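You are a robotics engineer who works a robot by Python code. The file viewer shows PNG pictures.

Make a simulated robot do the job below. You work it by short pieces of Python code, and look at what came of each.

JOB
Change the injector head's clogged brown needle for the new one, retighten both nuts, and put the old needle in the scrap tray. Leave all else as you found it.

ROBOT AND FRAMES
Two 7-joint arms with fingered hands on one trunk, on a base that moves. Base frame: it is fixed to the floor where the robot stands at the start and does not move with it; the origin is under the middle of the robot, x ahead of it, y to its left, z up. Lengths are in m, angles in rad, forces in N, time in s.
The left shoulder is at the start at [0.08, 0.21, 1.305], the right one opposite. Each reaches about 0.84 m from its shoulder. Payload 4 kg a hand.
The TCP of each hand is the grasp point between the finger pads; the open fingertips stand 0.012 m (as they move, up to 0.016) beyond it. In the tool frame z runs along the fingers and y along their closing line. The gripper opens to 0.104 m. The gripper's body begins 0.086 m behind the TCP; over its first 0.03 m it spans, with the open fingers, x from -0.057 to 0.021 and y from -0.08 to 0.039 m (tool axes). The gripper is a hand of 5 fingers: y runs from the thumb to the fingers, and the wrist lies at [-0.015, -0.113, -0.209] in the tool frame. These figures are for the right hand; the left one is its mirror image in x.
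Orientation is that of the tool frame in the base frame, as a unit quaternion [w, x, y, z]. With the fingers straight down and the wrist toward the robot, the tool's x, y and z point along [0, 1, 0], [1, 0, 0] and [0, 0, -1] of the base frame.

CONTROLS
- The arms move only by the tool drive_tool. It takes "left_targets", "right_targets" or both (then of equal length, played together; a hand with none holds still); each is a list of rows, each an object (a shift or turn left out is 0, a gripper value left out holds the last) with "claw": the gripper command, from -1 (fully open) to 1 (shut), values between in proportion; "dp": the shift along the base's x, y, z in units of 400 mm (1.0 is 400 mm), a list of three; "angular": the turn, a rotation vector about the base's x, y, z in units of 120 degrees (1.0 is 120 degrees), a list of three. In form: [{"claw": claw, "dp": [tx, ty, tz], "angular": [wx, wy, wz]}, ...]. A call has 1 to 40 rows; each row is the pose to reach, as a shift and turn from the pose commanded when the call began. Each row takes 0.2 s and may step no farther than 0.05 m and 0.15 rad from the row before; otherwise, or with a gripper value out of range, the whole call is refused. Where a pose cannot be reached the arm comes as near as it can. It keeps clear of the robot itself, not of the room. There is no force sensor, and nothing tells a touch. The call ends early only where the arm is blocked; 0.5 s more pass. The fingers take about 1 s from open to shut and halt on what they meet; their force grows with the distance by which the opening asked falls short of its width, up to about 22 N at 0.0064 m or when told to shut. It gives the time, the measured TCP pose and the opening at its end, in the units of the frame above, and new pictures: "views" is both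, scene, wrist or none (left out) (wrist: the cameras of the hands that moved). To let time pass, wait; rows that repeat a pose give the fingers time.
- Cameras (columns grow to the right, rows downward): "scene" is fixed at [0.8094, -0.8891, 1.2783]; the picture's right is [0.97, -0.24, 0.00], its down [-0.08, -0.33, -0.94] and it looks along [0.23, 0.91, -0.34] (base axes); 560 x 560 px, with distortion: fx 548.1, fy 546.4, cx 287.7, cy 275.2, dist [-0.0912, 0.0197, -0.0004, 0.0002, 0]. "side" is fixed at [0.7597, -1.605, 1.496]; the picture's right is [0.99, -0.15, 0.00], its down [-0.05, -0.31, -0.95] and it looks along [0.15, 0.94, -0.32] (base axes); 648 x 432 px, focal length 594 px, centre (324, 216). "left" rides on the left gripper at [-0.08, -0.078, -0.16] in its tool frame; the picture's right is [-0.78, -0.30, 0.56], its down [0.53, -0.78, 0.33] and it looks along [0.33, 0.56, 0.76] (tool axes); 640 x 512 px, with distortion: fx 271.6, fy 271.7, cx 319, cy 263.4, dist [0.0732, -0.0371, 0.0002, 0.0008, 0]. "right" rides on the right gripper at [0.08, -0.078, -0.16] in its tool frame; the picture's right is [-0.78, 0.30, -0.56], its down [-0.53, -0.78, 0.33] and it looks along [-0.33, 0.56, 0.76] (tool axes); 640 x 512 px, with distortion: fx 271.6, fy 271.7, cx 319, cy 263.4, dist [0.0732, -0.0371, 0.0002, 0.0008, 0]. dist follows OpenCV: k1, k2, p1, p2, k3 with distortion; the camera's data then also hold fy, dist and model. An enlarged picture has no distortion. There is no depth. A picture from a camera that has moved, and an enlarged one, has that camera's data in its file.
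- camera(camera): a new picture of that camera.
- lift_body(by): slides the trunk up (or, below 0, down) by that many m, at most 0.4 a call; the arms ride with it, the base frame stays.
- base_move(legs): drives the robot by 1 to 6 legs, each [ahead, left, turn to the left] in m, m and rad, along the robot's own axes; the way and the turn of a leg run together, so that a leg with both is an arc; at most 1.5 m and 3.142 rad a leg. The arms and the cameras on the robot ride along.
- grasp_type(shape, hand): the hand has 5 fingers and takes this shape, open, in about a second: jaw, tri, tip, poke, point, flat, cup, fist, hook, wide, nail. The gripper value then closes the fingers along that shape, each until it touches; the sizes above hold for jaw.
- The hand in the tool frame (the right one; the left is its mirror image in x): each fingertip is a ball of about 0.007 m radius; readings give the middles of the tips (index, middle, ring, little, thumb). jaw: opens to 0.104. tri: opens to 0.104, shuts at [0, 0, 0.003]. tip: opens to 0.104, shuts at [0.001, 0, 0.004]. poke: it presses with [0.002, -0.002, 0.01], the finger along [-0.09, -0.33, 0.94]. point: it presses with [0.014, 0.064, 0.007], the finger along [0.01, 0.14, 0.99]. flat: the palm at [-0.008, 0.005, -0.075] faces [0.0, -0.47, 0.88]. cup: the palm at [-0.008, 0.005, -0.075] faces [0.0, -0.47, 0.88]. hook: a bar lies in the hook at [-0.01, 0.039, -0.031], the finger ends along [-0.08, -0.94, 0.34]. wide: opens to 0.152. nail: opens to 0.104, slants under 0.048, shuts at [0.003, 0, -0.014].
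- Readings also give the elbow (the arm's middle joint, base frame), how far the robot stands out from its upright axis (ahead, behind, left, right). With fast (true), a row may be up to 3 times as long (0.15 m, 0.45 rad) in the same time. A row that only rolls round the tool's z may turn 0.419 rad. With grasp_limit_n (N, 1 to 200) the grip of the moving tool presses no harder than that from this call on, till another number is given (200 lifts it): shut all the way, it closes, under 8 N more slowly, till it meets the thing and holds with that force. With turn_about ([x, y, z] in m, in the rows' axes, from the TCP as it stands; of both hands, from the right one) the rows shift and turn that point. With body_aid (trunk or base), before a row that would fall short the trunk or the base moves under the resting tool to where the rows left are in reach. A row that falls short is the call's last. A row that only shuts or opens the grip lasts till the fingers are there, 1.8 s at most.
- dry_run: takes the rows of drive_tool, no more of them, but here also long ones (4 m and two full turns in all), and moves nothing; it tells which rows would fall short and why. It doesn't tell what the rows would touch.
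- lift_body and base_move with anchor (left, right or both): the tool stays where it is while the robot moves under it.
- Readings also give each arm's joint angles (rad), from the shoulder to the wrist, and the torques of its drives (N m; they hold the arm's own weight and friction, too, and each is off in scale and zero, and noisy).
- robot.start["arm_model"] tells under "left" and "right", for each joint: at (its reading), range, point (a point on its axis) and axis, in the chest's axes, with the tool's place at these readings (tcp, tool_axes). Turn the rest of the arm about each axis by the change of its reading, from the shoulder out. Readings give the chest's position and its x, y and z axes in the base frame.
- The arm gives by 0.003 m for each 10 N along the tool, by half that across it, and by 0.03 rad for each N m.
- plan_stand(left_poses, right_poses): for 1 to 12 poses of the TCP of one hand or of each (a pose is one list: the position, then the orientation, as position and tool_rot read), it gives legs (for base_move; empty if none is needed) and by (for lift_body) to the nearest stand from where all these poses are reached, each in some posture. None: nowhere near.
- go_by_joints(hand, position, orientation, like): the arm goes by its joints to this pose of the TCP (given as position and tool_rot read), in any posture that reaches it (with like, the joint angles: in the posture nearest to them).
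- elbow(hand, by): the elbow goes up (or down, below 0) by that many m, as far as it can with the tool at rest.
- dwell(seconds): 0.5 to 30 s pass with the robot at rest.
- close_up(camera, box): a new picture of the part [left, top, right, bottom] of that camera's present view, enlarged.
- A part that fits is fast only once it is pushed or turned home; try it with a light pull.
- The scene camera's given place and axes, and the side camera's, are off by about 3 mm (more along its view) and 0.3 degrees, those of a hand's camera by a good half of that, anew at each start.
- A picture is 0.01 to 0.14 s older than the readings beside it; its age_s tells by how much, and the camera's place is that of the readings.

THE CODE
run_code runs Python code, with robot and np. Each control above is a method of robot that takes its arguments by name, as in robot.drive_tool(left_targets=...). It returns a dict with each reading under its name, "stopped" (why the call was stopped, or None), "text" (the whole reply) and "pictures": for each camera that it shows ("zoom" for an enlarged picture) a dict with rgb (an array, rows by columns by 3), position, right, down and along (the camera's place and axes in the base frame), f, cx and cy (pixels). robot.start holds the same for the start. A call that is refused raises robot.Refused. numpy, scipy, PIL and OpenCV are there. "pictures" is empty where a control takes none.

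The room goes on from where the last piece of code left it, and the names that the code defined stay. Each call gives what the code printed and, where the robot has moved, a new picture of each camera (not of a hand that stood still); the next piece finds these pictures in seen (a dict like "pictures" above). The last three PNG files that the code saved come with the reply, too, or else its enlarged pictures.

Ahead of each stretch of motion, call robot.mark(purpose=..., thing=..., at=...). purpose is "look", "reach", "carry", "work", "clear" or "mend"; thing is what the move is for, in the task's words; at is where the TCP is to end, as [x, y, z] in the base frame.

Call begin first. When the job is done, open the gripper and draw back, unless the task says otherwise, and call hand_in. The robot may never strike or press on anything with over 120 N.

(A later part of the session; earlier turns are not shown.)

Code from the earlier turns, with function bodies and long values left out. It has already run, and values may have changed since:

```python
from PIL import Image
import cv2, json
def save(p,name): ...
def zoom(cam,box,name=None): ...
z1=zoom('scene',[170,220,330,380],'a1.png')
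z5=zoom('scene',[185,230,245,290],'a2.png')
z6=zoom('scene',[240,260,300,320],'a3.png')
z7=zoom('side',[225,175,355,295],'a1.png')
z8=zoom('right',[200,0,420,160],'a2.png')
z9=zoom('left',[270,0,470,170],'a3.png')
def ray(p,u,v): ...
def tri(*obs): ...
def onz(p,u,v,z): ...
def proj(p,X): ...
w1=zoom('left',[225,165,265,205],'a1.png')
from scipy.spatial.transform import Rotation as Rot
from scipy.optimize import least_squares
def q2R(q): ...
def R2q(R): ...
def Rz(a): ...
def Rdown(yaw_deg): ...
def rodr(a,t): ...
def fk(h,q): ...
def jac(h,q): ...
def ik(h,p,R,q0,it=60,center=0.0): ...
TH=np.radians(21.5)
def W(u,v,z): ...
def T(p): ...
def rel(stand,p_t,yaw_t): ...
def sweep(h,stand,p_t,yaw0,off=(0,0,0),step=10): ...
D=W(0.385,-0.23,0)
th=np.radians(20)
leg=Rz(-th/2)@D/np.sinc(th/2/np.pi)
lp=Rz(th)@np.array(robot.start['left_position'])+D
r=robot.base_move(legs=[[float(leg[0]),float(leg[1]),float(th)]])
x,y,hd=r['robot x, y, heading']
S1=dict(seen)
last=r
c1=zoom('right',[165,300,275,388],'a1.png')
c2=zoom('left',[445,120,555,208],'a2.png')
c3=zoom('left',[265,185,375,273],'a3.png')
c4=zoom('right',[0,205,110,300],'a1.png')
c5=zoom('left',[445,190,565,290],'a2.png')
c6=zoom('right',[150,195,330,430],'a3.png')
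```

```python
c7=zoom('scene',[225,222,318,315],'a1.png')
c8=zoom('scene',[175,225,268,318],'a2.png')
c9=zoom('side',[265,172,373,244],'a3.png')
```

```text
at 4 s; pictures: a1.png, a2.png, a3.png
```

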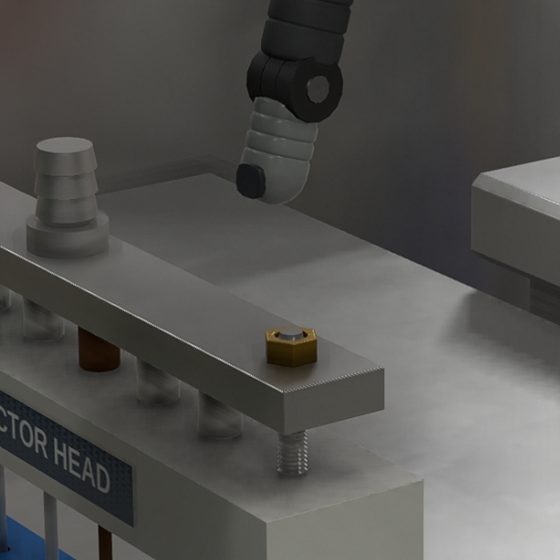

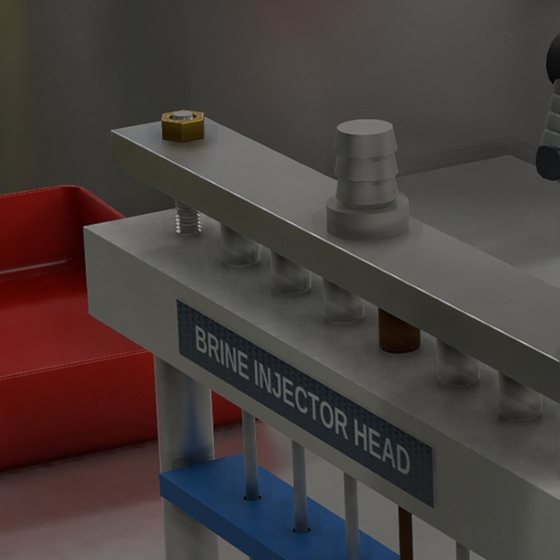

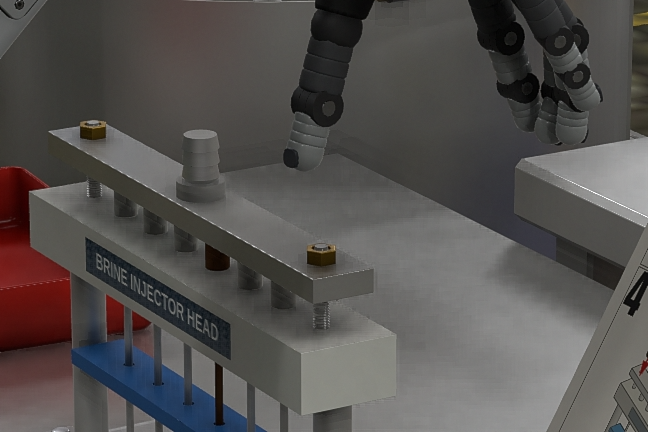

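```python
def camR(p): 
    M=np.array([p['right'],p['down'],p['along']]).T
    u,_,vt=np.linalg.svd(M);return u@vt
CAL={c:np.zeros(6) for c in('scene','side','left','right')}
def corr(p,c,cal=None,extra=None):
    d=(CAL if cal is None else cal)[c]
    if extra is not None: d=d+extra
    R=camR(p);q=dict(p);q['position']=np.array(p['position'])+R@d[:3]
    R2=R@Rot.from_rotvec(d[3:]).as_matrix();q['right'],q['down'],q['along']=R2.T
    return q
P0=dict(hx=0.942,hy=0.0135,yaw=TH,s=0.1165,zs=0.987,bw=0.015,bl=0.133,zbar=0.98,zbarb=1.015,bt=0.012,kw=0.024,kl=0.135,zk=0.95,kt=0.03,bo=0.163,zbo=0.805,pw=0.05,pl=0.15,zp=0.806)
def feat(P,n):
    sg={'F':-1,'B':1,'L':1,'R':-1}
    k,_,c=n.partition('_')
    if k=='stud': l=(0,sg[c]*P['s'],P['zs'])
    elif k=='barb': l=(0,0,P['zbarb'])
    elif k=='bolt': l=(0,sg[c]*P['bo'],P['zbo'])
    elif k=='bart': l=(sg[c[0]]*P['bw'],sg[c[1]]*P['bl'],P['zbar'])
    elif k=='barb2': l=(sg[c[0]]*P['bw'],sg[c[1]]*P['bl'],P['zbar']-P['bt'])
    elif k=='blkt': l=(sg[c[0]]*P['kw'],sg[c[1]]*P['kl'],P['zk'])
    elif k=='blkb': l=(sg[c[0]]*P['kw'],sg[c[1]]*P['kl'],P['zk']-P['kt'])
    elif k=='plate': l=(sg[c[0]]*P['pw'],sg[c[1]]*P['pl'],P['zp'])
    return np.array([P['hx'],P['hy'],0])+Rz(P['yaw'])@np.array(l)
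OBS=[]  # (pic,cam,group,name or xyz,u,v,sigma)
def add(p,c,g,sig=1.5,**kw):
    for n,(u,v) in kw.items(): OBS.append((p,c,g,n,u,v,sig))
add(c1,'right','r1',stud_R=(309,251),bart_BR=(473,208),bart_FR=(376,434))
add(c2,'left','l1',stud_L=(321,214),bart_BL=(146,272),bart_FL=(273,384),barb2_FL=(277,421),blkt_BL=(115,364))
add(c4,'right','r1',3,barb=(181,250))
add(c5,'left','l1',blkt_FL=(272,121),blkb_FL=(281,186),bolt_L=(175,343),plate_FL=(371,476),plate_BL=(98,177))
add(c6,'right','r1',blkt_FR=(272,424),plate_FR=(184,490))
add(c7,'scene',None,stud_R=(291,331),bart_FR=(284,393),bart_BR=(384,368),barb2_FR=(285,433),blkt_FR=(267,521),blkt_BR=(423,480),barb=(64,144))
add(c8,'scene',None,stud_L=(183,114),bart_FL=(111,129),blkt_FL=(84,226),blkb_FL=(89,314),barb=(365,127))
add(z6,'scene',None,2,stud_R=(311,159),bart_FR=(300,253),bart_BR=(456,215),barb2_FR=(301,319),blkt_FR=(274,455),blkt_BR=(517,392))
add(z5,'scene',None,2,stud_L=(189,130),bart_FL=(78,155),blkt_FL=(35,304),blkb_FL=(43,440),barb=(472,151))
add(z1,'scene',None,bolt_L=(104,362),plate_FL=(23,395),blkb_FR=(350,370),blkb_BR=(439,344))
add(c9,'side',None,stud_L=(93,122),stud_R=(321,245),barb=(200,134),bart_FL=(49,131),bart_FR=(313,279),bart_BR=(373,269),blkt_FL=(29,191),blkt_FR=(301,352),blkt_BR=(396,335),blkb_FR=(302,413))
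add(z7,'side',None,bolt_L=(270,249),bolt_R=(458,381),plate_FR=(383,390),plate_BR=(513,360),plate_FL=(217,265))
add(z8,'right','r0',2,stud_R=(317,98),blkb_FR=(294,256),plate_FR=(221,428),bolt_R=(242,378))
add(z9,'left','l0',2,stud_L=(114,187),bart_BL=(89,225),blkt_BL=(108,270),blkt_FL=(151,281),blkb_FL=(174,317),bolt_L=(221,451),bolt_R=(496,81),plate_FL=(284,455),plate_FR=(552,96))
def tip_w(r,h,i): return np.array(r[h+'_position'])+q2R(r[h+'_tool_rot'])@np.array(r[h+'_fingertips'][i])
OBS.append((c7,'scene',None,tip_w(last,'right',4),279,177,4))
OBS.append((c9,'side',None,tip_w(last,'right',4),308,154,3))
def bundle(verbose=True):
    keys=list(P0);cams=list(CAL);grp=sorted({o[2] for o in OBS if o[2]})
    def unpack(x):
        P={k:P0[k]+x[i]*1e-3 for i,k in enumerate(keys)};o=len(keys);cal={}
        for c in cams:
            s=np.r_[[.003,.003,.005],[np.radians(.3)]*3] if c in('scene','side') else np.r_[[.0017,.0017,.0025],[np.radians(.17)]*3]
            cal[c]=x[o:o+6]*s;o+=6
        ex={None:None}
        for g in grp:
            s=np.r_[[.0004]*3,[.0012]*3]*(3 if g in('l0','r0') else 1)
            ex[g]=x[o:o+6]*s;o+=6
        return P,cal,ex
    def res(x):
        P,cal,ex=unpack(x);out=[];cache={}
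        for p,c,g,n,u,v,s in OBS:
            if id(p) not in cache: cache[id(p)]=corr(p,c,cal,ex[g])
            X=feat(P,n) if isinstance(n,str) else n
            out+=list((proj(cache[id(p)],X)-[u,v])/s)
        return np.r_[out,x[len(keys):]]
    sol=least_squares(res,np.zeros(len(keys)+6*len(cams)+6*len(grp)),loss='soft_l1',f_scale=2)
    P,cal,ex=unpack(sol.x);CAL.update(cal)
    cov=np.linalg.inv(sol.jac.T@sol.jac)
    if verbose:
        for i,k in enumerate(keys): print(k,round(P[k],4),'+-',round(np.sqrt(cov[i,i]),2),end='; ')
        print()
        for c in cams: print(c,cal[c][:3]*1e3,np.degrees(cal[c][3:]))
        for g in grp: print(g,ex[g][:3]*1e3,np.degrees(ex[g][3:]))
        rr=res(sol.x)
        for i,o in enumerate(OBS):
            if np.linalg.norm(rr[2*i:2*i+2])>2: print('res',o[1],o[2],o[3],rr[2*i:2*i+2]*o[6])
    return P
HP=bundle()
print(feat(HP,'stud_L'),feat(HP,'stud_R'),np.degrees(HP['yaw']))
X,rs=tri((corr(w1,'left'),358,170),(corr(c3,'left'),318,188));print('ring',X,T(X),rs)
```

```text
hx 0.9419 +- 0.79; hy 0.0147 +- 1.35; yaw 0.3779 +- 1.9; s 0.1149 +- 0.39; zs 0.9901 +- 0.91; bw 0.0157 +- 0.1; bl 0.1347 +- 0.42; zbar 0.9826 +- 0.91; zbarb 1.0133 +- 0.9; bt 0.0113 +- 0.29; kw 0.0248 +- 0.14; kl 0.1399 +- 0.42; zk 0.9506 +- 0.95; kt 0.0295 +- 0.32; bo 0.1619 +- 0.58; zbo 0.8066 +- 1.27; pw 0.0578 +- 0.31; pl 0.1476 +- 0.51; zp 0.8067 +- 1.23; 
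scene [-0.0933 -2.7047  6.108 ] [ 0.3568  0.0092 -0.077 ]
side [ 0.0682  1.0123 -0.2357] [-0.1405  0.0931 -0.1013]
left [-0.2965  1.0877 -3.7804] [-0.1301  0.0449  0.1745]
right [-0.8599  0.7055 -0.4433] [ 0.0464 -0.0745  0.0373]
l0 [-0.1247 -0.0908 -0.0632] [ 0.0866 -0.018   0.023 ]
l1 [-0.0025  0.0677 -0.0704] [-0.03    0.0093  0.0232]
r0 [-0.2189 -0.023  -0.1316] [ 0.0224 -0.082  -0.0159]
r1 [-0.0219  0.0408  0.0033] [ 0.005  -0.003   0.0078]
[0.8996 0.1215 0.9901] [ 0.9843 -0.0921  0.9901] 21.65192902154321
ring [1.0579 0.4333 0.8065] [1.1431 0.0154 0.8065] [0.2, 0.2]
at 4 s; pictures: none, as the robot has not moved
```

```python
CMD={}
def sync(r,hands=('left','right')):
    for h in hands: CMD[h]=[np.array(r[h+'_position'],float),q2R(r[h+'_tool_rot'])]
def yaw_of(R): return float(np.degrees(np.arctan2(R[1,1],R[0,1])))
sync(last)
def claw(g): return float(np.clip(1-2*g/0.104,-1,1))
def mkrows(h,poses):
    p0,Rr=CMD[h];rows=[]
    for p,R,c in poses:
        row={'dp':[float(x) for x in (np.array(p)-p0)/0.4],'angular':[float(x) for x in Rot.from_matrix(R@Rr.T).as_rotvec()/np.radians(120)]}
        if c is not None: row['claw']=float(c)
        rows.append(row)
    return rows
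def seg(p0,Ra,p1,Rb,c=None,n=None,step=0.04,astep=0.12,ease=True):
    p0=np.array(p0,float);p1=np.array(p1,float);rv=Rot.from_matrix(Rb@Ra.T).as_rotvec()
    if n is None: n=max(1,int(np.ceil(max(np.linalg.norm(p1-p0)/step,np.linalg.norm(rv)/astep)*(1.25 if ease else 1))))
    out=[]
    for i in range(1,n+1):
        t=i/n
        if ease: t=0.5*t+0.5*(3*t*t-2*t**3)
        out.append((p0+(p1-p0)*t,Rot.from_rotvec(rv*t).as_matrix()@Ra,c))
    return out
def path(h,*wps):
    p,R=CMD[h];out=[]
    for w in wps:
        kw=dict(w[3]) if len(w)>3 else {}
        Rn=R if w[1] is None else w[1];pn=p if w[0] is None else np.array(w[0],float)
        out+=seg(p,R,pn,Rn,w[2] if len(w)>2 else None,**kw);p,R=pn,Rn
    return out
def show(r,hands):
    for h in hands:
        p=np.array(r[h+'_position']);R=q2R(r[h+'_tool_rot'])
        print(h,'t',r['time'],'pos',p,'err mm',(p-CMD[h][0])*1e3,'rot err deg',np.degrees(Rot.from_matrix(R@CMD[h][1].T).as_rotvec()).round(2),'yaw',round(yaw_of(R),1),'gap',r[h+'_finger_gap'])
        print('   q',r[h+'_joint angles'],'tq',r[h+'_joint torques'],'stopped',r['stopped'])
def go(left=None,right=None,quiet=False,**kw):
    global last
    a={};hs={h:v for h,v in(('left',left),('right',right)) if v}
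    n=max(len(v) for v in hs.values())
    for h,v in hs.items(): hs[h]=v+[v[-1]]*(n-len(v));a[h+'_targets']=mkrows(h,hs[h])
    r=robot.drive_tool(**a,**kw);last=r
    for h,v in hs.items(): CMD[h]=[np.array(v[-1][0],float),v[-1][1]]
    if not quiet or r['stopped']: show(r,hs)
    if r['stopped']: print(r['text']);sync(r,hs)
    return r
def dry(left=None,right=None,**kw):
    a={h+'_targets':mkrows(h,v) for h,v in(('left',left),('right',right)) if v}
    return robot.dry_run(**a,**kw)['text']
def mark(purpose,thing,at): robot.mark(purpose=purpose,thing=thing,at=[round(float(x),4) for x in at])
tgt=np.array([1.005,0.506,1.02])
pl=path('left',(tgt,Rdown(36),claw(0.03)))
print(dry(left=pl))
mark('reach','spanner',tgt)
r=robot.grasp_type(shape='nail',hand='left');print(r['left_fingertips'],r['left_finger_gap'],r['left_position'])
r=go(left=pl);print(r['left_fingertips'])
```

```text
every row is in reach
left fingertips at the last pose, as now bent (base frame): [[1.054, 0.536, 1.017], [1.045, 0.55, 1.016], [1.036, 0.565, 1.02], [1.024, 0.575, 1.04], [0.956, 0.472, 1.018]]
[[-0.0012, 0.0574, 0.0032], [0.009, -0.003, -0.0464], [0.025, -0.0071, -0.0521], [0.0373, -0.0092, -0.0565], [0.0002, -0.0587, 0.0024]] 0.1034 [0.7627, 0.2553, 1.0773]
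left t 8.0 pos [1.0033 0.5066 1.0201] err mm [-1.7  0.6  0.1] rot err deg [-0.05 -0.1  -0.  ] yaw 36.0 gap 0.0295
   q [0.239, 1.056, 0.021, 0.756, -0.04, -1.162, 0.035] tq [0.09, 16.82, -0.19, 6.5, -0.03, 0.79, 0.01] stopped None
[[-0.0021, 0.0219, -0.0135], [0.0093, -0.0043, -0.0473], [0.0252, -0.007, -0.0548], [0.0362, -0.0074, -0.0611], [-0.0017, -0.0229, -0.0148]]
at 8 s; pictures: scene, left, side
```

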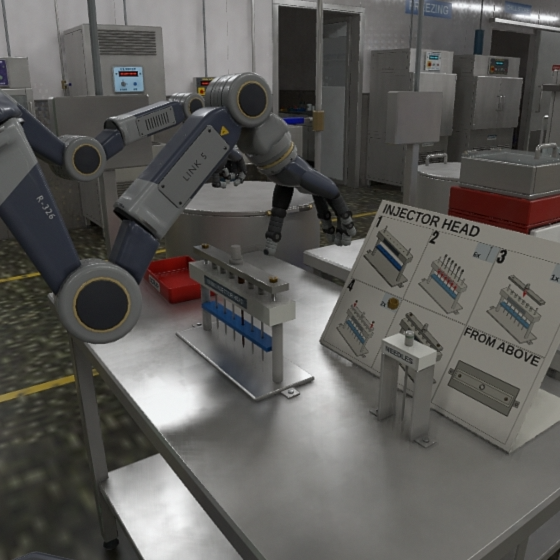

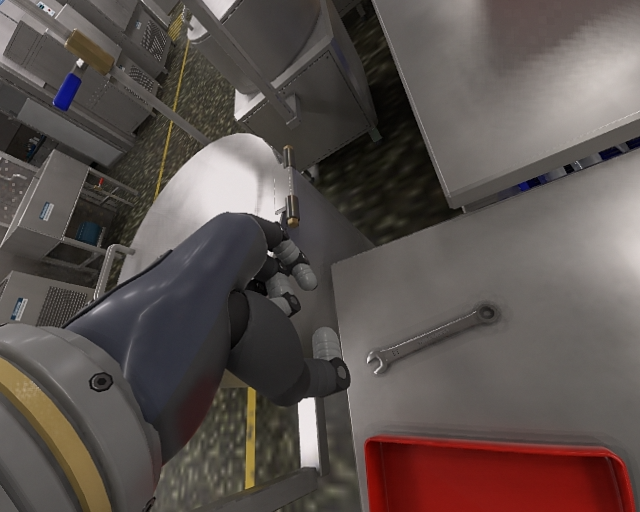

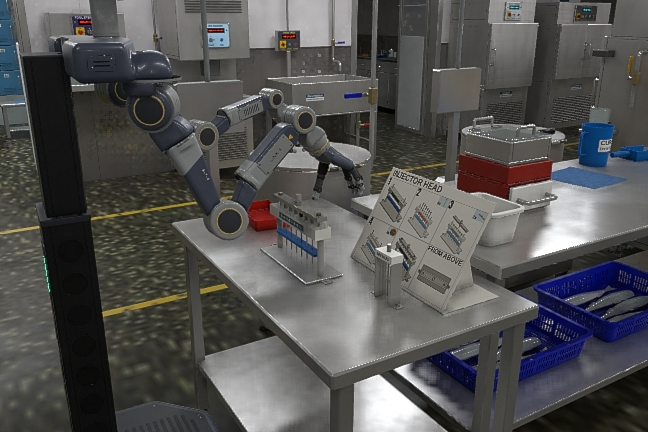

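```python
S2=dict(seen)
d1=zoom('left',[355,280,515,408],'a1.png')
d2=zoom('left',[460,290,520,338],'a2.png')
d3=zoom('left',[240,220,420,410],'a3.png')
```

```text
at 8 s; pictures: a1.png, a2.png, a3.png
```

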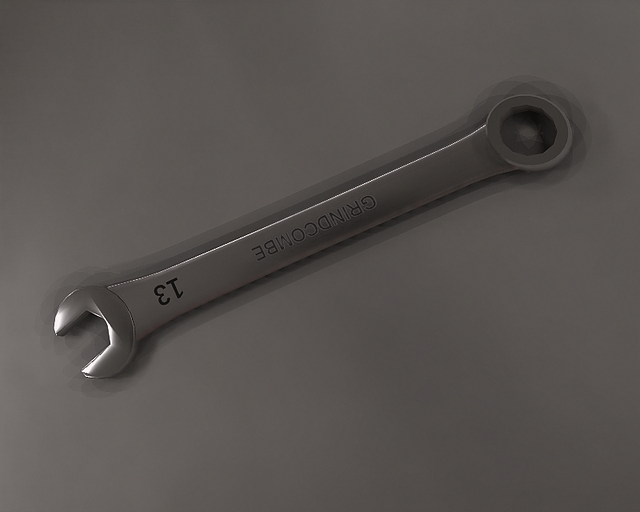

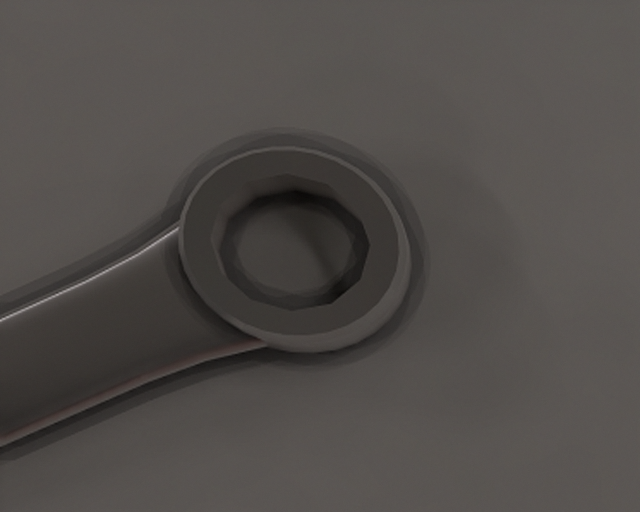

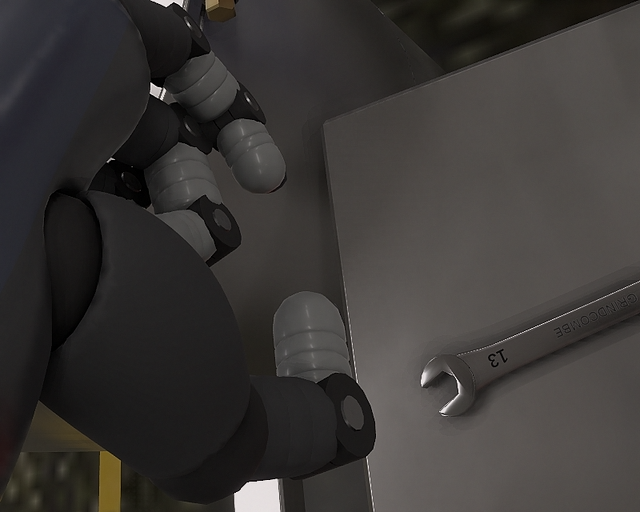

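```python
def rect(p,c,cen,half=(0.02,0.02),ppm=16,yaw=0,grid=5,R=None):
    """top view of plane through cen; image right = rotated x axis, image up = rotated y axis"""
    q=corr(p,c) if c else p
    w=int(2*half[0]*1000*ppm);h=int(2*half[1]*1000*ppm)
    xs=(np.arange(w)-w/2)/ppm/1000;ys=-(np.arange(h)-h/2)/ppm/1000
    Rr=Rz(np.radians(yaw)) if R is None else R
    X=np.array(cen)+xs[None,:,None]*Rr[:,0]+ys[:,None,None]*Rr[:,1]
    X=X-q['position'];x=X@q['right'];y=X@q['down'];z=X@q['along'];x=x/z;y=y/z
    if q.get('dist') is not None:
        k1,k2,p1,p2,k3=q['dist'];r2=x*x+y*y;s=1+k1*r2+k2*r2*r2
        x,y=x*s+2*p1*x*y+p2*(r2+2*x*x),y*s+p1*(r2+2*y*y)+2*p2*x*y
    im=cv2.remap(p['rgb'],(q['cx']+q['f']*x).astype(np.float32),(q['cy']+q.get('fy',q['f'])*y).astype(np.float32),cv2.INTER_CUBIC)
    return im
def ticks(im,ppm,grid=5):
    im=im.copy();h,w=im.shape[:2]
    for i in range(-40,41):
        for j in range(-40,41):
            x=int(w/2+i*grid*ppm);y=int(h/2+j*grid*ppm)
            if 0<=x<w and 0<=y<h: cv2.drawMarker(im,(x,y),(0,255,0) if (i or j) else (255,0,0),cv2.MARKER_CROSS,7,1)
    return im
def bright(im,g=0.6): 
    x=im.astype(float);x=x/np.percentile(x,99.7);return (np.clip(x,0,1)**g*255).astype(np.uint8)
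def out(im,name): Image.fromarray(im).save(name)
X,rs=tri((corr(w1,'left'),356,170),(corr(c3,'left'),317,188),(corr(d2,'left'),290,241));print('ring top',X,rs);ringW=X
d4=zoom('left',[350,338,410,386])
oe=onz(corr(d1,'left'),85,340,0.806);print(oe)
out(ticks(bright(rect(d2,'left',ringW,(0.018,0.018),16,yaw=-54),1.0),16),'a1.png')
out(ticks(bright(rect(d4,'left',oe,(0.022,0.022),14,yaw=-54),1.0),14),'a2.png')
out(ticks(bright(rect(d1,'left',(oe+ringW)/2,(0.095,0.03),5,yaw=-54),1.0),5,10),'a3.png')
```

```text
ring top [1.0544 0.4308 0.8099] [1.3, 1.0, 1.5]
[0.9663 0.555  0.806 ]
at 8 s; pictures: a1.png, a2.png, a3.png
```

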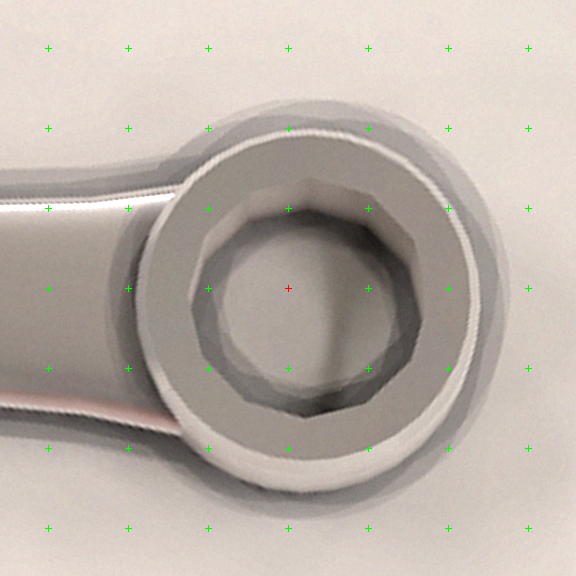

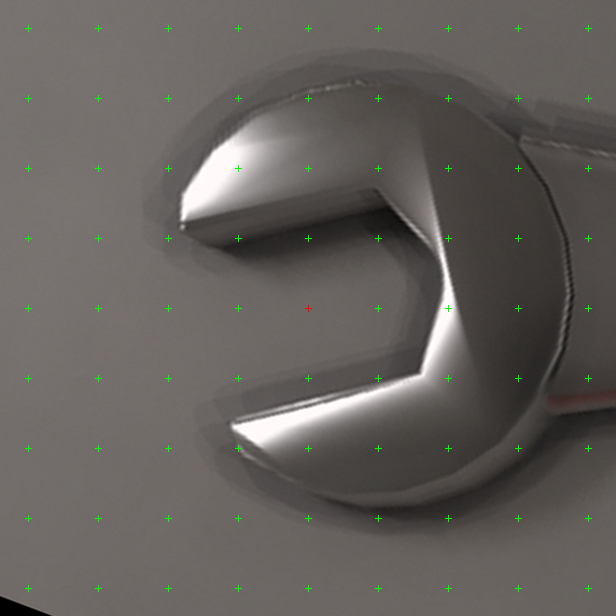

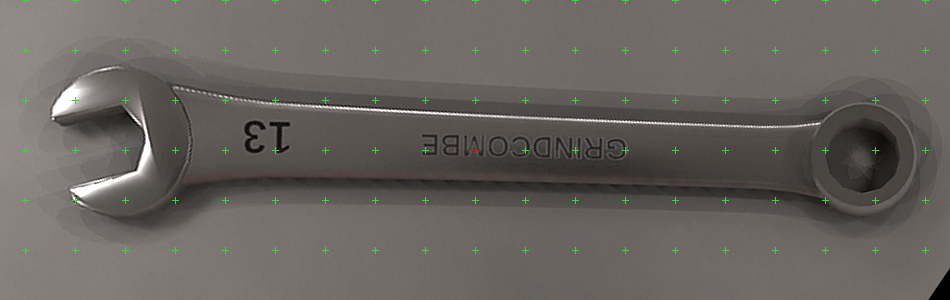

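```python
st=(0.3882,-0.2319,19.37-21.5,1.165)
p,R=rel(st,T(CMD['right'][0]),yaw_of(CMD['right'][1])-21.5)
q,e=ik('right',p,R,last['right_joint angles'],center=0.02);print(q,e,fk('right',q)[2][3]+[0,0,1.165])
mark('reach','spanner',CMD['left'][0]-[0,0,0.14])
r=robot.lift_body(by=-0.14,anchor='right');last=r;print(r['text'])
```

```text
[ 0.4492  1.0231 -0.4265  1.7363  0.4558 -1.9812  0.2487] 2.067204607730946e-16 [ 0.296  -0.3244  0.994 ]
time: 10.7
left_position: [1.0043, 0.5063, 0.8792]
left_tool_rot: [0.001, 0.454, 0.891, 0.001]
left_finger_gap: 0.0295
left_shape: nail
left_fingertips: [[-0.0021, 0.0219, -0.0135], [0.0093, -0.0043, -0.0473], [0.0252, -0.007, -0.0548], [0.0362, -0.0074, -0.0611], [-0.0017, -0.0229, -0.0148]]
left_joint angles: [0.243, 1.052, 0.01, 0.752, -0.033, -1.155, 0.04]
left_joint torques: [0.05, 16.09, -0.11, 6.06, -0.04, 0.94, 0.03]
left_elbow: [0.6601, 0.2905, 1.0026]
right_position: [1.027, -0.118, 1.0485]
right_tool_rot: [0.0, 0.578, 0.816, -0.001]
right_finger_gap: 0.1037
right_shape: jaw
right_fingertips: [[0.0059, 0.0583, 0.003], [-0.0111, 0.0589, 0.0043], [-0.0285, 0.0596, -0.0002], [-0.0435, 0.0573, -0.0186], [0.0002, -0.0592, 0.0015]]
right_joint angles: [0.408, 0.995, -0.356, 1.766, 0.4, -2.016, 0.201]
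right_joint torques: [-0.21, 11.8, 1.87, 1.81, -0.23, 1.07, -0.08]
right_elbow: [0.8299, -0.2651, 0.9898]
trunk travel left (down, up): [-0.54, 0.3]
robot x, y, heading: [0.4462, -0.0735, 0.338]
stands out: [0.782, 0.27, 0.425, 0.374]
chest position: [0.4498, -0.0713, 1.1674]
chest axes: [[0.9424, 0.3345, -0.0033], [-0.3345, 0.9424, -0.0002], [0.003, 0.0013, 1.0]]
at 11 s; pictures: scene, left, side
```

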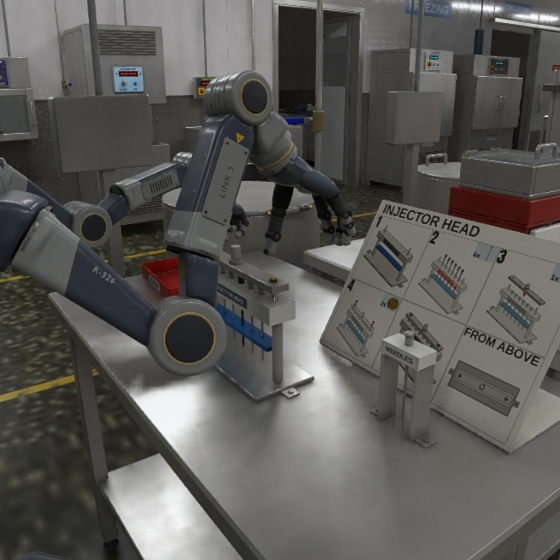

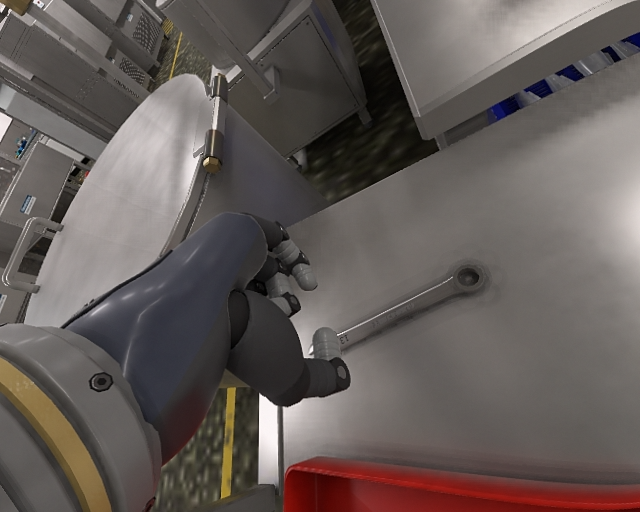

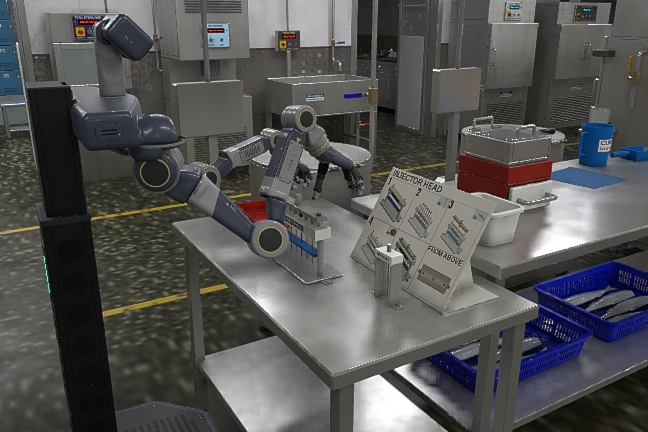

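```python
S3=dict(seen)
e1=zoom('left',[330,235,500,371])
e2=zoom('left',[435,250,505,306],'a2.png')
out(ticks(bright(rect(e1,'left',(oe+ringW)/2,(0.095,0.03),5,yaw=-54),1.0),5,10),'a3.png')
save(e1,'a1.png')
```

```text
at 11 s; pictures: a2.png, a3.png, a1.png
```

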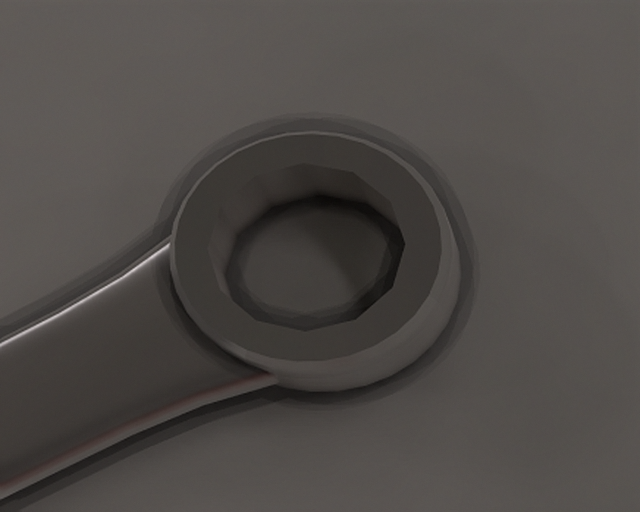

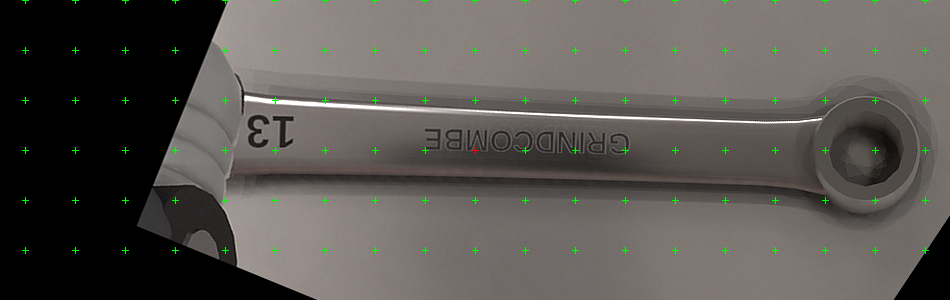

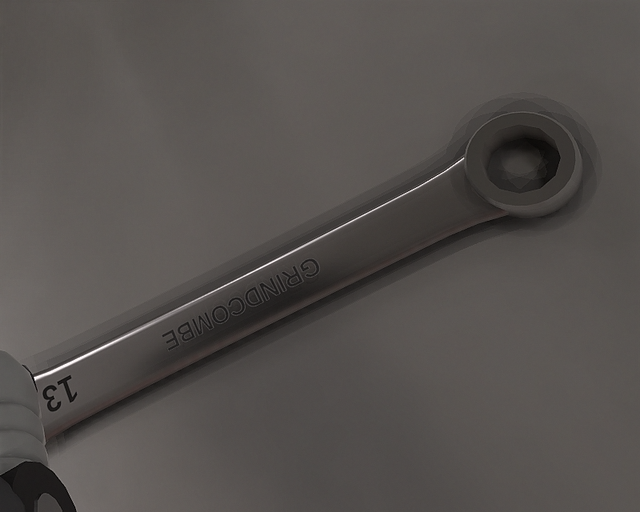

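```python
X,rs=tri((corr(w1,'left'),356,170),(corr(c3,'left'),317,188),(corr(d2,'left'),290,241),(corr(e2,'left'),306,247));print('ring top',X,rs)
X2,rs=tri((corr(c3,'left'),317,188),(corr(e2,'left'),306,247));print('ring top',X2,rs)
e3=zoom('left',[275,245,365,385])
def draw_tips(p,c,r,h,idx=(0,4),rad=0.007):
    im=np.ascontiguousarray(bright(p['rgb'],0.8));q=corr(p,c)
    for i in idx:
        P=tip_w(r,h,i);u=proj(q,P);d=(P-q['position'])@q['along']
        cv2.circle(im,(int(u[0]),int(u[1])),int(rad*q['f']/d),(0,255,0),1)
    return im
out(draw_tips(e3,'left',last,'left'),'a1.png')
```

```text
ring top [1.0549 0.4305 0.8098] [1.7, 1.2, 1.2, 1.5]
ring top [1.0545 0.4298 0.8121] [1.0, 1.0]
at 11 s; pictures: a1.png
```

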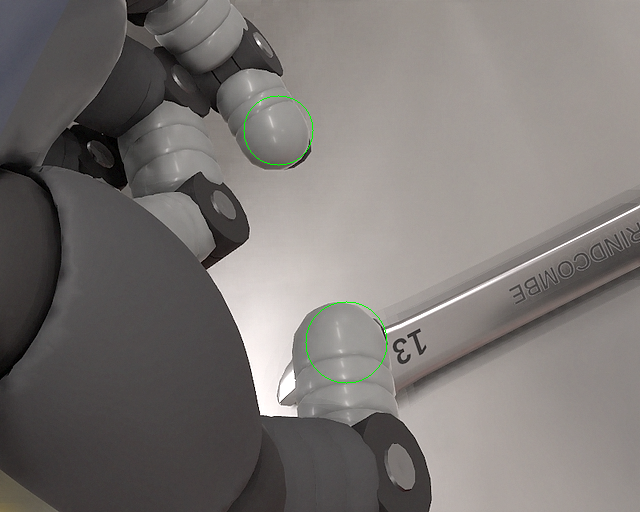

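```python
mid=(oe+ringW)/2;Rr=Rz(np.radians(-54))
G=mid+Rr@np.array([0.030,0.0008,0]);Rg=Rdown(34)
off=np.array([-0.0019,-0.0005,-0.014])
def tcp_for(P,R,off): return np.array(P)-R@off
g1=tcp_for([G[0],G[1],0.835],Rg,off);g2=tcp_for([G[0],G[1],0.8105],Rg,off)
print(g2)
mark('reach','spanner',g2)
CMD['left'][0]=CMD['left'][0]-[0,0,0.14]
print(CMD['left'][0],last['left_position'])
sync(last,('left',))
pl=path('left',(g1,Rg,claw(0.025),dict(n=3,ease=False)),(g2,Rg,None,dict(n=4)))
print(dry(left=pl))
r=go(left=pl);print(r['left_fingertips'],tip_w(r,'left',0),tip_w(r,'left',4))
f1=zoom('left',[270,225,420,375],'a1.png')
```

```text
[1.028  0.471  0.7965]
[1.005 0.506 0.88 ] [1.0043, 0.5063, 0.8792]
every row is in reach
left fingertips at the last pose, as now bent (base frame): [[1.047, 0.482, 0.811], [1.019, 0.477, 0.844], [1.008, 0.488, 0.852], [1.001, 0.497, 0.859], [1.009, 0.457, 0.812]]
left t 12.4 pos [1.0284 0.471  0.7967] err mm [0.3942 0.0305 0.2   ] rot err deg [-0.25  0.26  0.21] yaw 34.2 gap 0.0257
   q [0.176, 1.0, -0.007, 0.571, -0.056, -0.929, 0.103] tq [-0.01, 16.02, -0.18, 6.91, -0.1, 0.92, 0.04] stopped None
[[-0.0028, 0.0195, -0.0135], [0.0093, -0.0043, -0.0473], [0.0252, -0.0068, -0.0559], [0.0372, -0.0072, -0.0622], [-0.0024, -0.0206, -0.0147]] [1.0462 0.4797 0.8101] [1.0128 0.4575 0.8115]
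at 12 s; pictures: scene, left, side, a1.png
```

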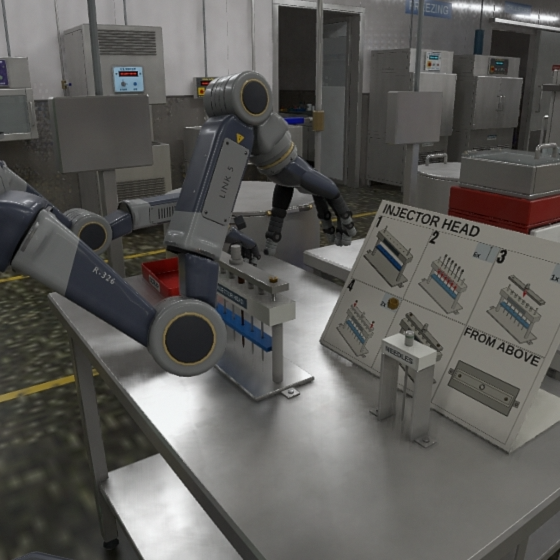

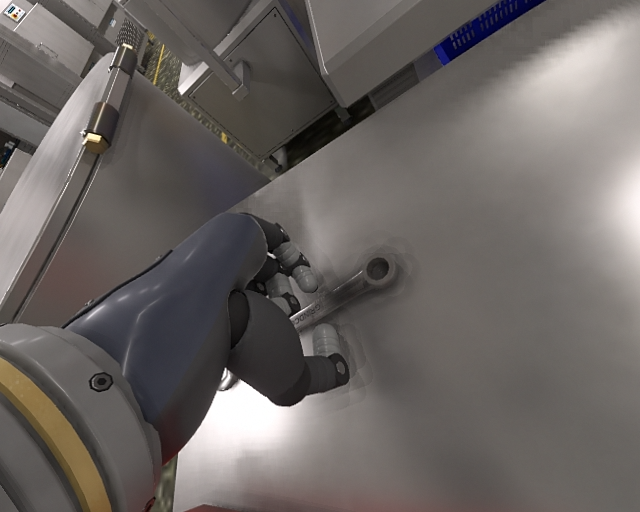

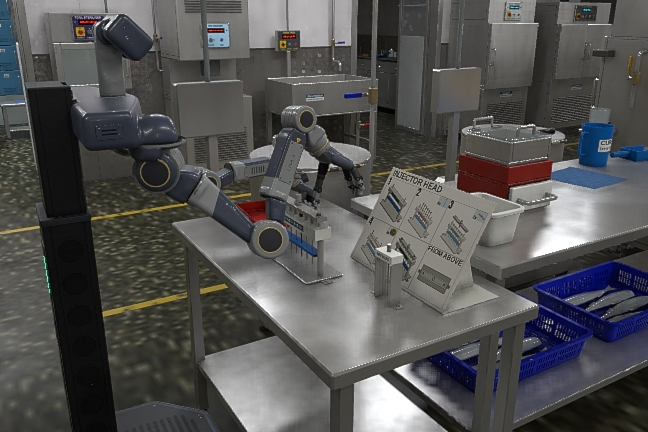

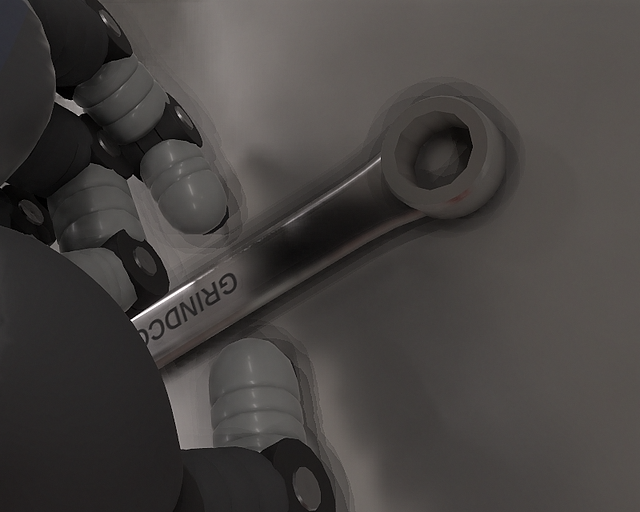

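```python
X,rs=tri((corr(c3,'left'),317,188),(corr(d2,'left'),290,241),(corr(e2,'left'),306,247),(corr(f1,'left'),435,147));print('ring top',X,rs)
p=CMD['left'][0]-[0,0,0.0045]
mark('reach','spanner',p)
r=go(left=path('left',(p,None,None,dict(n=2))));print(r['left_fingertips'],tip_w(r,'left',0),tip_w(r,'left',4))
f2=zoom('left',[270,225,420,375],'a1.png')
```

```text
ring top [1.0546 0.4294 0.8124] [1.3, 0.5, 0.7, 0.8]
left t 13.3 pos [1.0285 0.4721 0.7932] err mm [0.4942 1.1305 1.2   ] rot err deg [-0.25  0.26  0.21] yaw 34.2 gap 0.0258
   q [0.176, 1.002, -0.007, 0.553, -0.056, -0.913, 0.105] tq [0.57, 16.1, -0.03, 5.93, -0.04, 0.87, -0.04] stopped None
[[-0.0028, 0.0195, -0.0135], [0.0093, -0.0043, -0.0473], [0.0252, -0.0068, -0.0559], [0.0372, -0.0072, -0.0622], [-0.0024, -0.0206, -0.0147]] [1.0463 0.4808 0.8066] [1.0129 0.4586 0.808 ]
at 13 s; pictures: scene, left, side, a1.png
```

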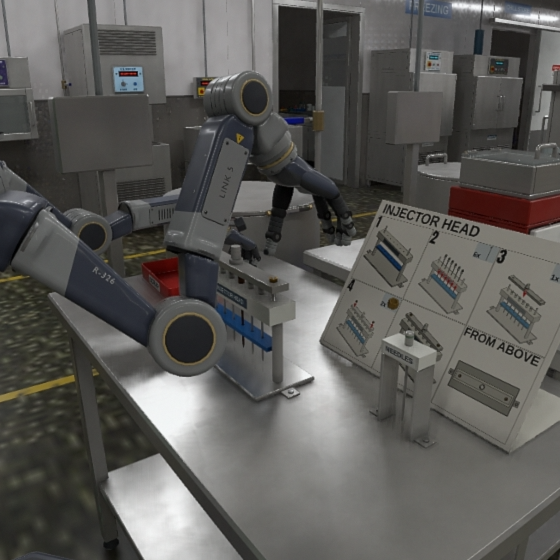

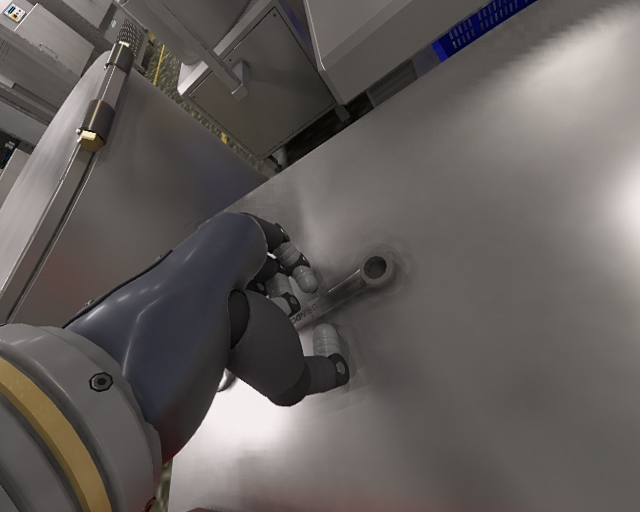

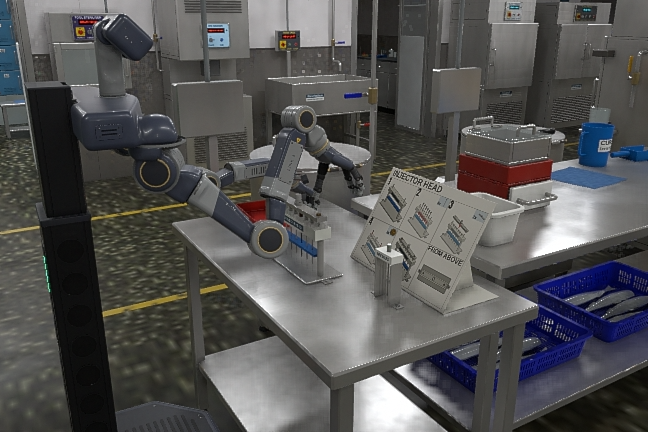

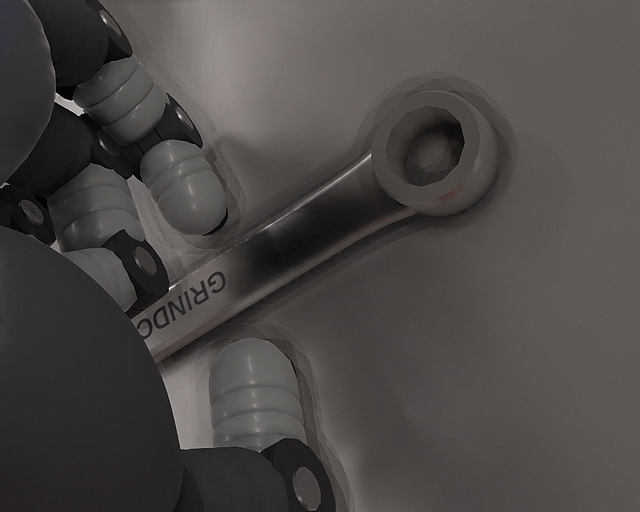

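```python
p=CMD['left'][0]-[0,0,0.0015]
mark('reach','spanner',p)
r=go(left=[(p,CMD['left'][1],None),(p,CMD['left'][1],1.0)],grasp_limit_n=6);print(r['left_fingertips'],tip_w(r,'left',0),tip_w(r,'left',4))
f3=zoom('left',[270,225,420,375],'a1.png')
```

```text
left t 14.1 pos [1.0283 0.4724 0.7932] err mm [0.2942 1.4305 2.7   ] rot err deg [-0.05  0.15  0.21] yaw 34.2 gap 0.0145
   q [0.176, 1.002, -0.007, 0.55, -0.056, -0.908, 0.105] tq [-0.06, 14.13, -0.18, 5.23, -0.05, 0.24, -0.03] stopped None
[[-0.0032, 0.0123, -0.0137], [0.0093, -0.0043, -0.0473], [0.0252, -0.0068, -0.0559], [0.0372, -0.0072, -0.0622], [-0.0022, -0.0163, -0.0156]] [1.0403 0.4767 0.8069] [1.0161 0.4614 0.8088]
at 14 s; pictures: scene, left, side, a1.png
```

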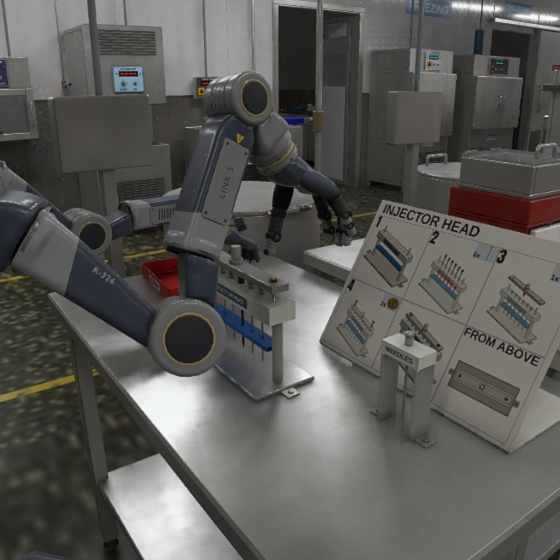

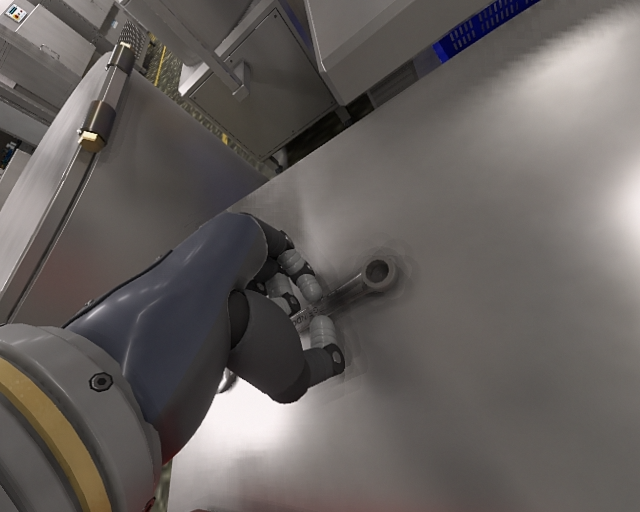

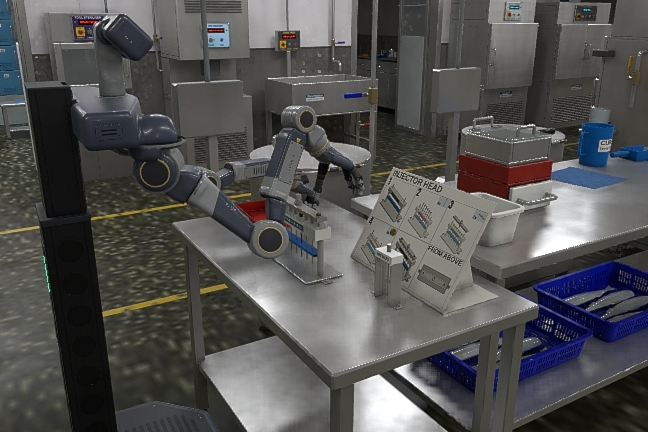

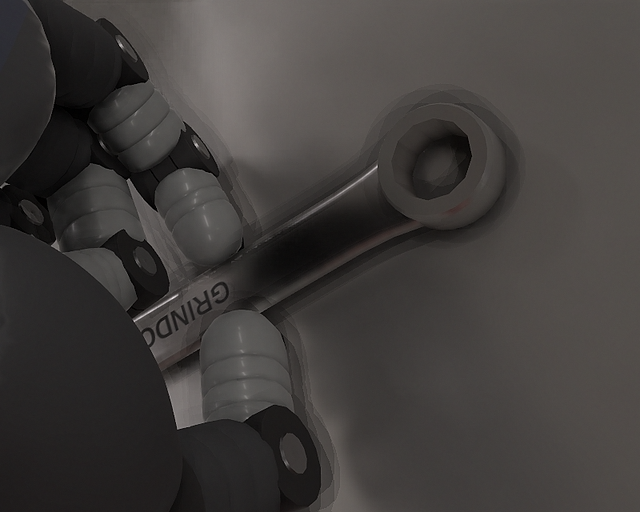

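```python
pickTCP=(CMD['left'][0].copy(),CMD['left'][1].copy())
p0=CMD['left'][0].copy();Rl=CMD['left'][1]
mark('carry','spanner',p0+[0,0,0.03])
pl=[(p0,Rl,1.0)]+[(p0+[0,0,z],Rl,1.0) for z in(0.005,0.012,0.02,0.03)]
r=go(left=pl,grasp_limit_n=200);print(r['left_fingertips'])
f4=zoom('left',[270,225,420,375],'a1.png')
f5=zoom('left',[190,340,270,420],'a2.png')
```

```text
left t 15.6 pos [1.0273 0.4716 0.8213] err mm [-0.7058  0.6305  0.8   ] rot err deg [-0.2   0.36  0.21] yaw 34.2 gap 0.0041
   q [0.176, 1.011, -0.005, 0.63, -0.052, -1.0, 0.098] tq [0.07, 17.32, -0.14, 6.49, -0.07, 1.03, 0.01] stopped None
[[-0.0045, 0.0078, -0.0142], [0.0091, -0.0039, -0.0544], [0.025, -0.0063, -0.0612], [0.0354, -0.0065, -0.0671], [-0.0012, -0.013, -0.0141]]
at 16 s; pictures: scene, left, side, a1.png, a2.png
```

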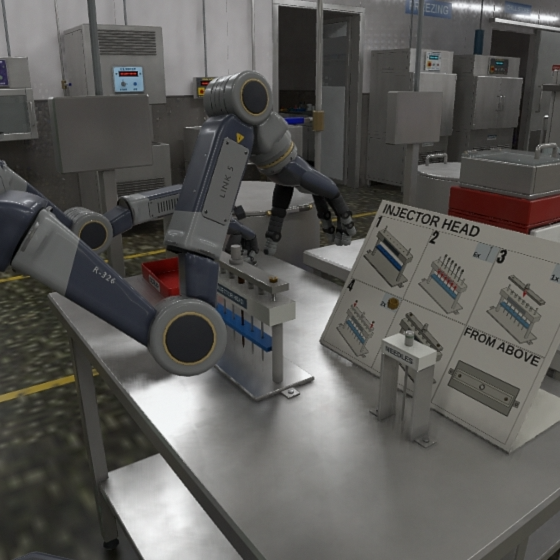

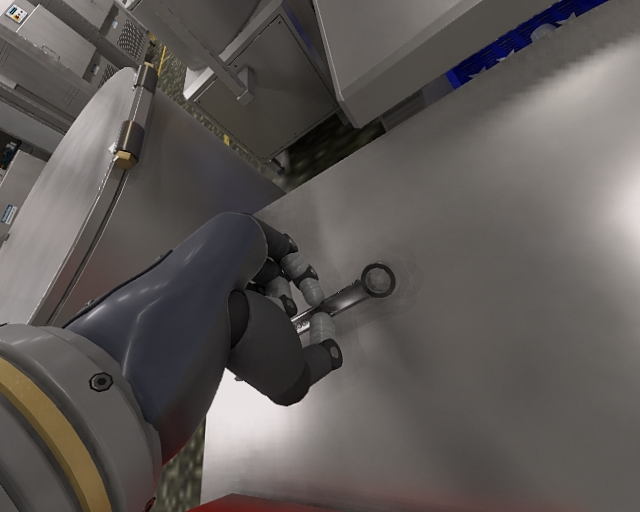

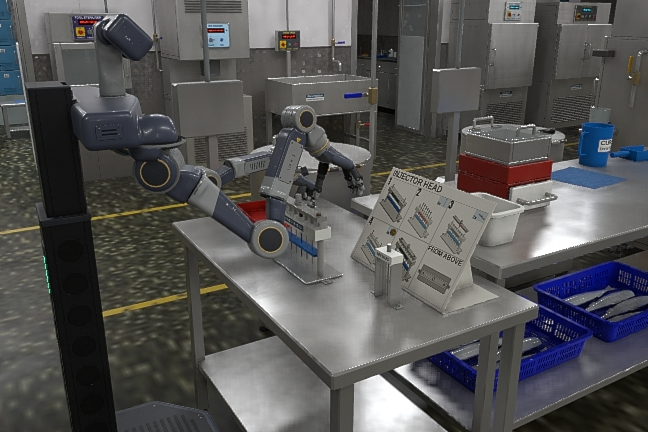

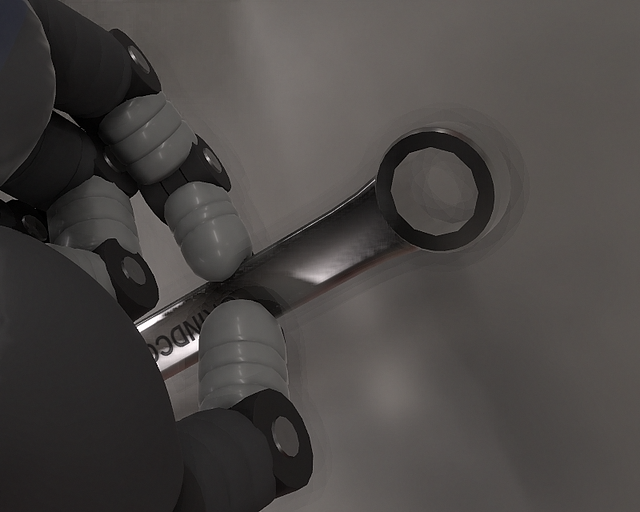

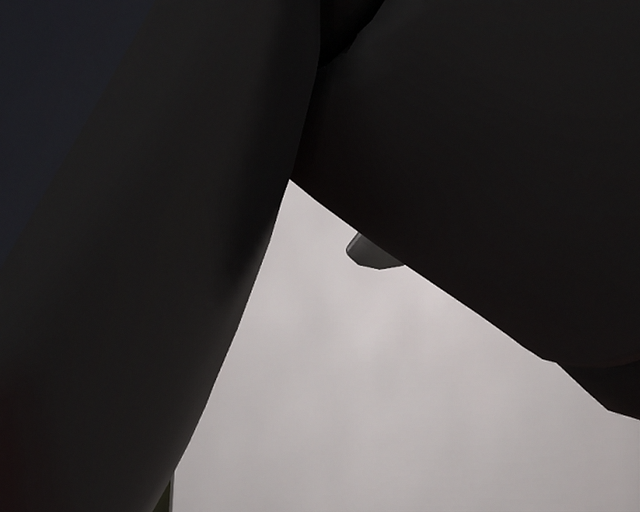

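```python
g1_=zoom('left',[352,252,407,307],'a1.png')
g2_=zoom('left',[290,280,350,340])
out(bright(g2_['rgb'],0.6),'a2.png');out(bright(g1_['rgb'],0.7),'a1.png')
g3_=zoom('side',[230,170,338,242],'a3.png')
```

```text
at 16 s; pictures: a2.png, a1.png, a3.png
```

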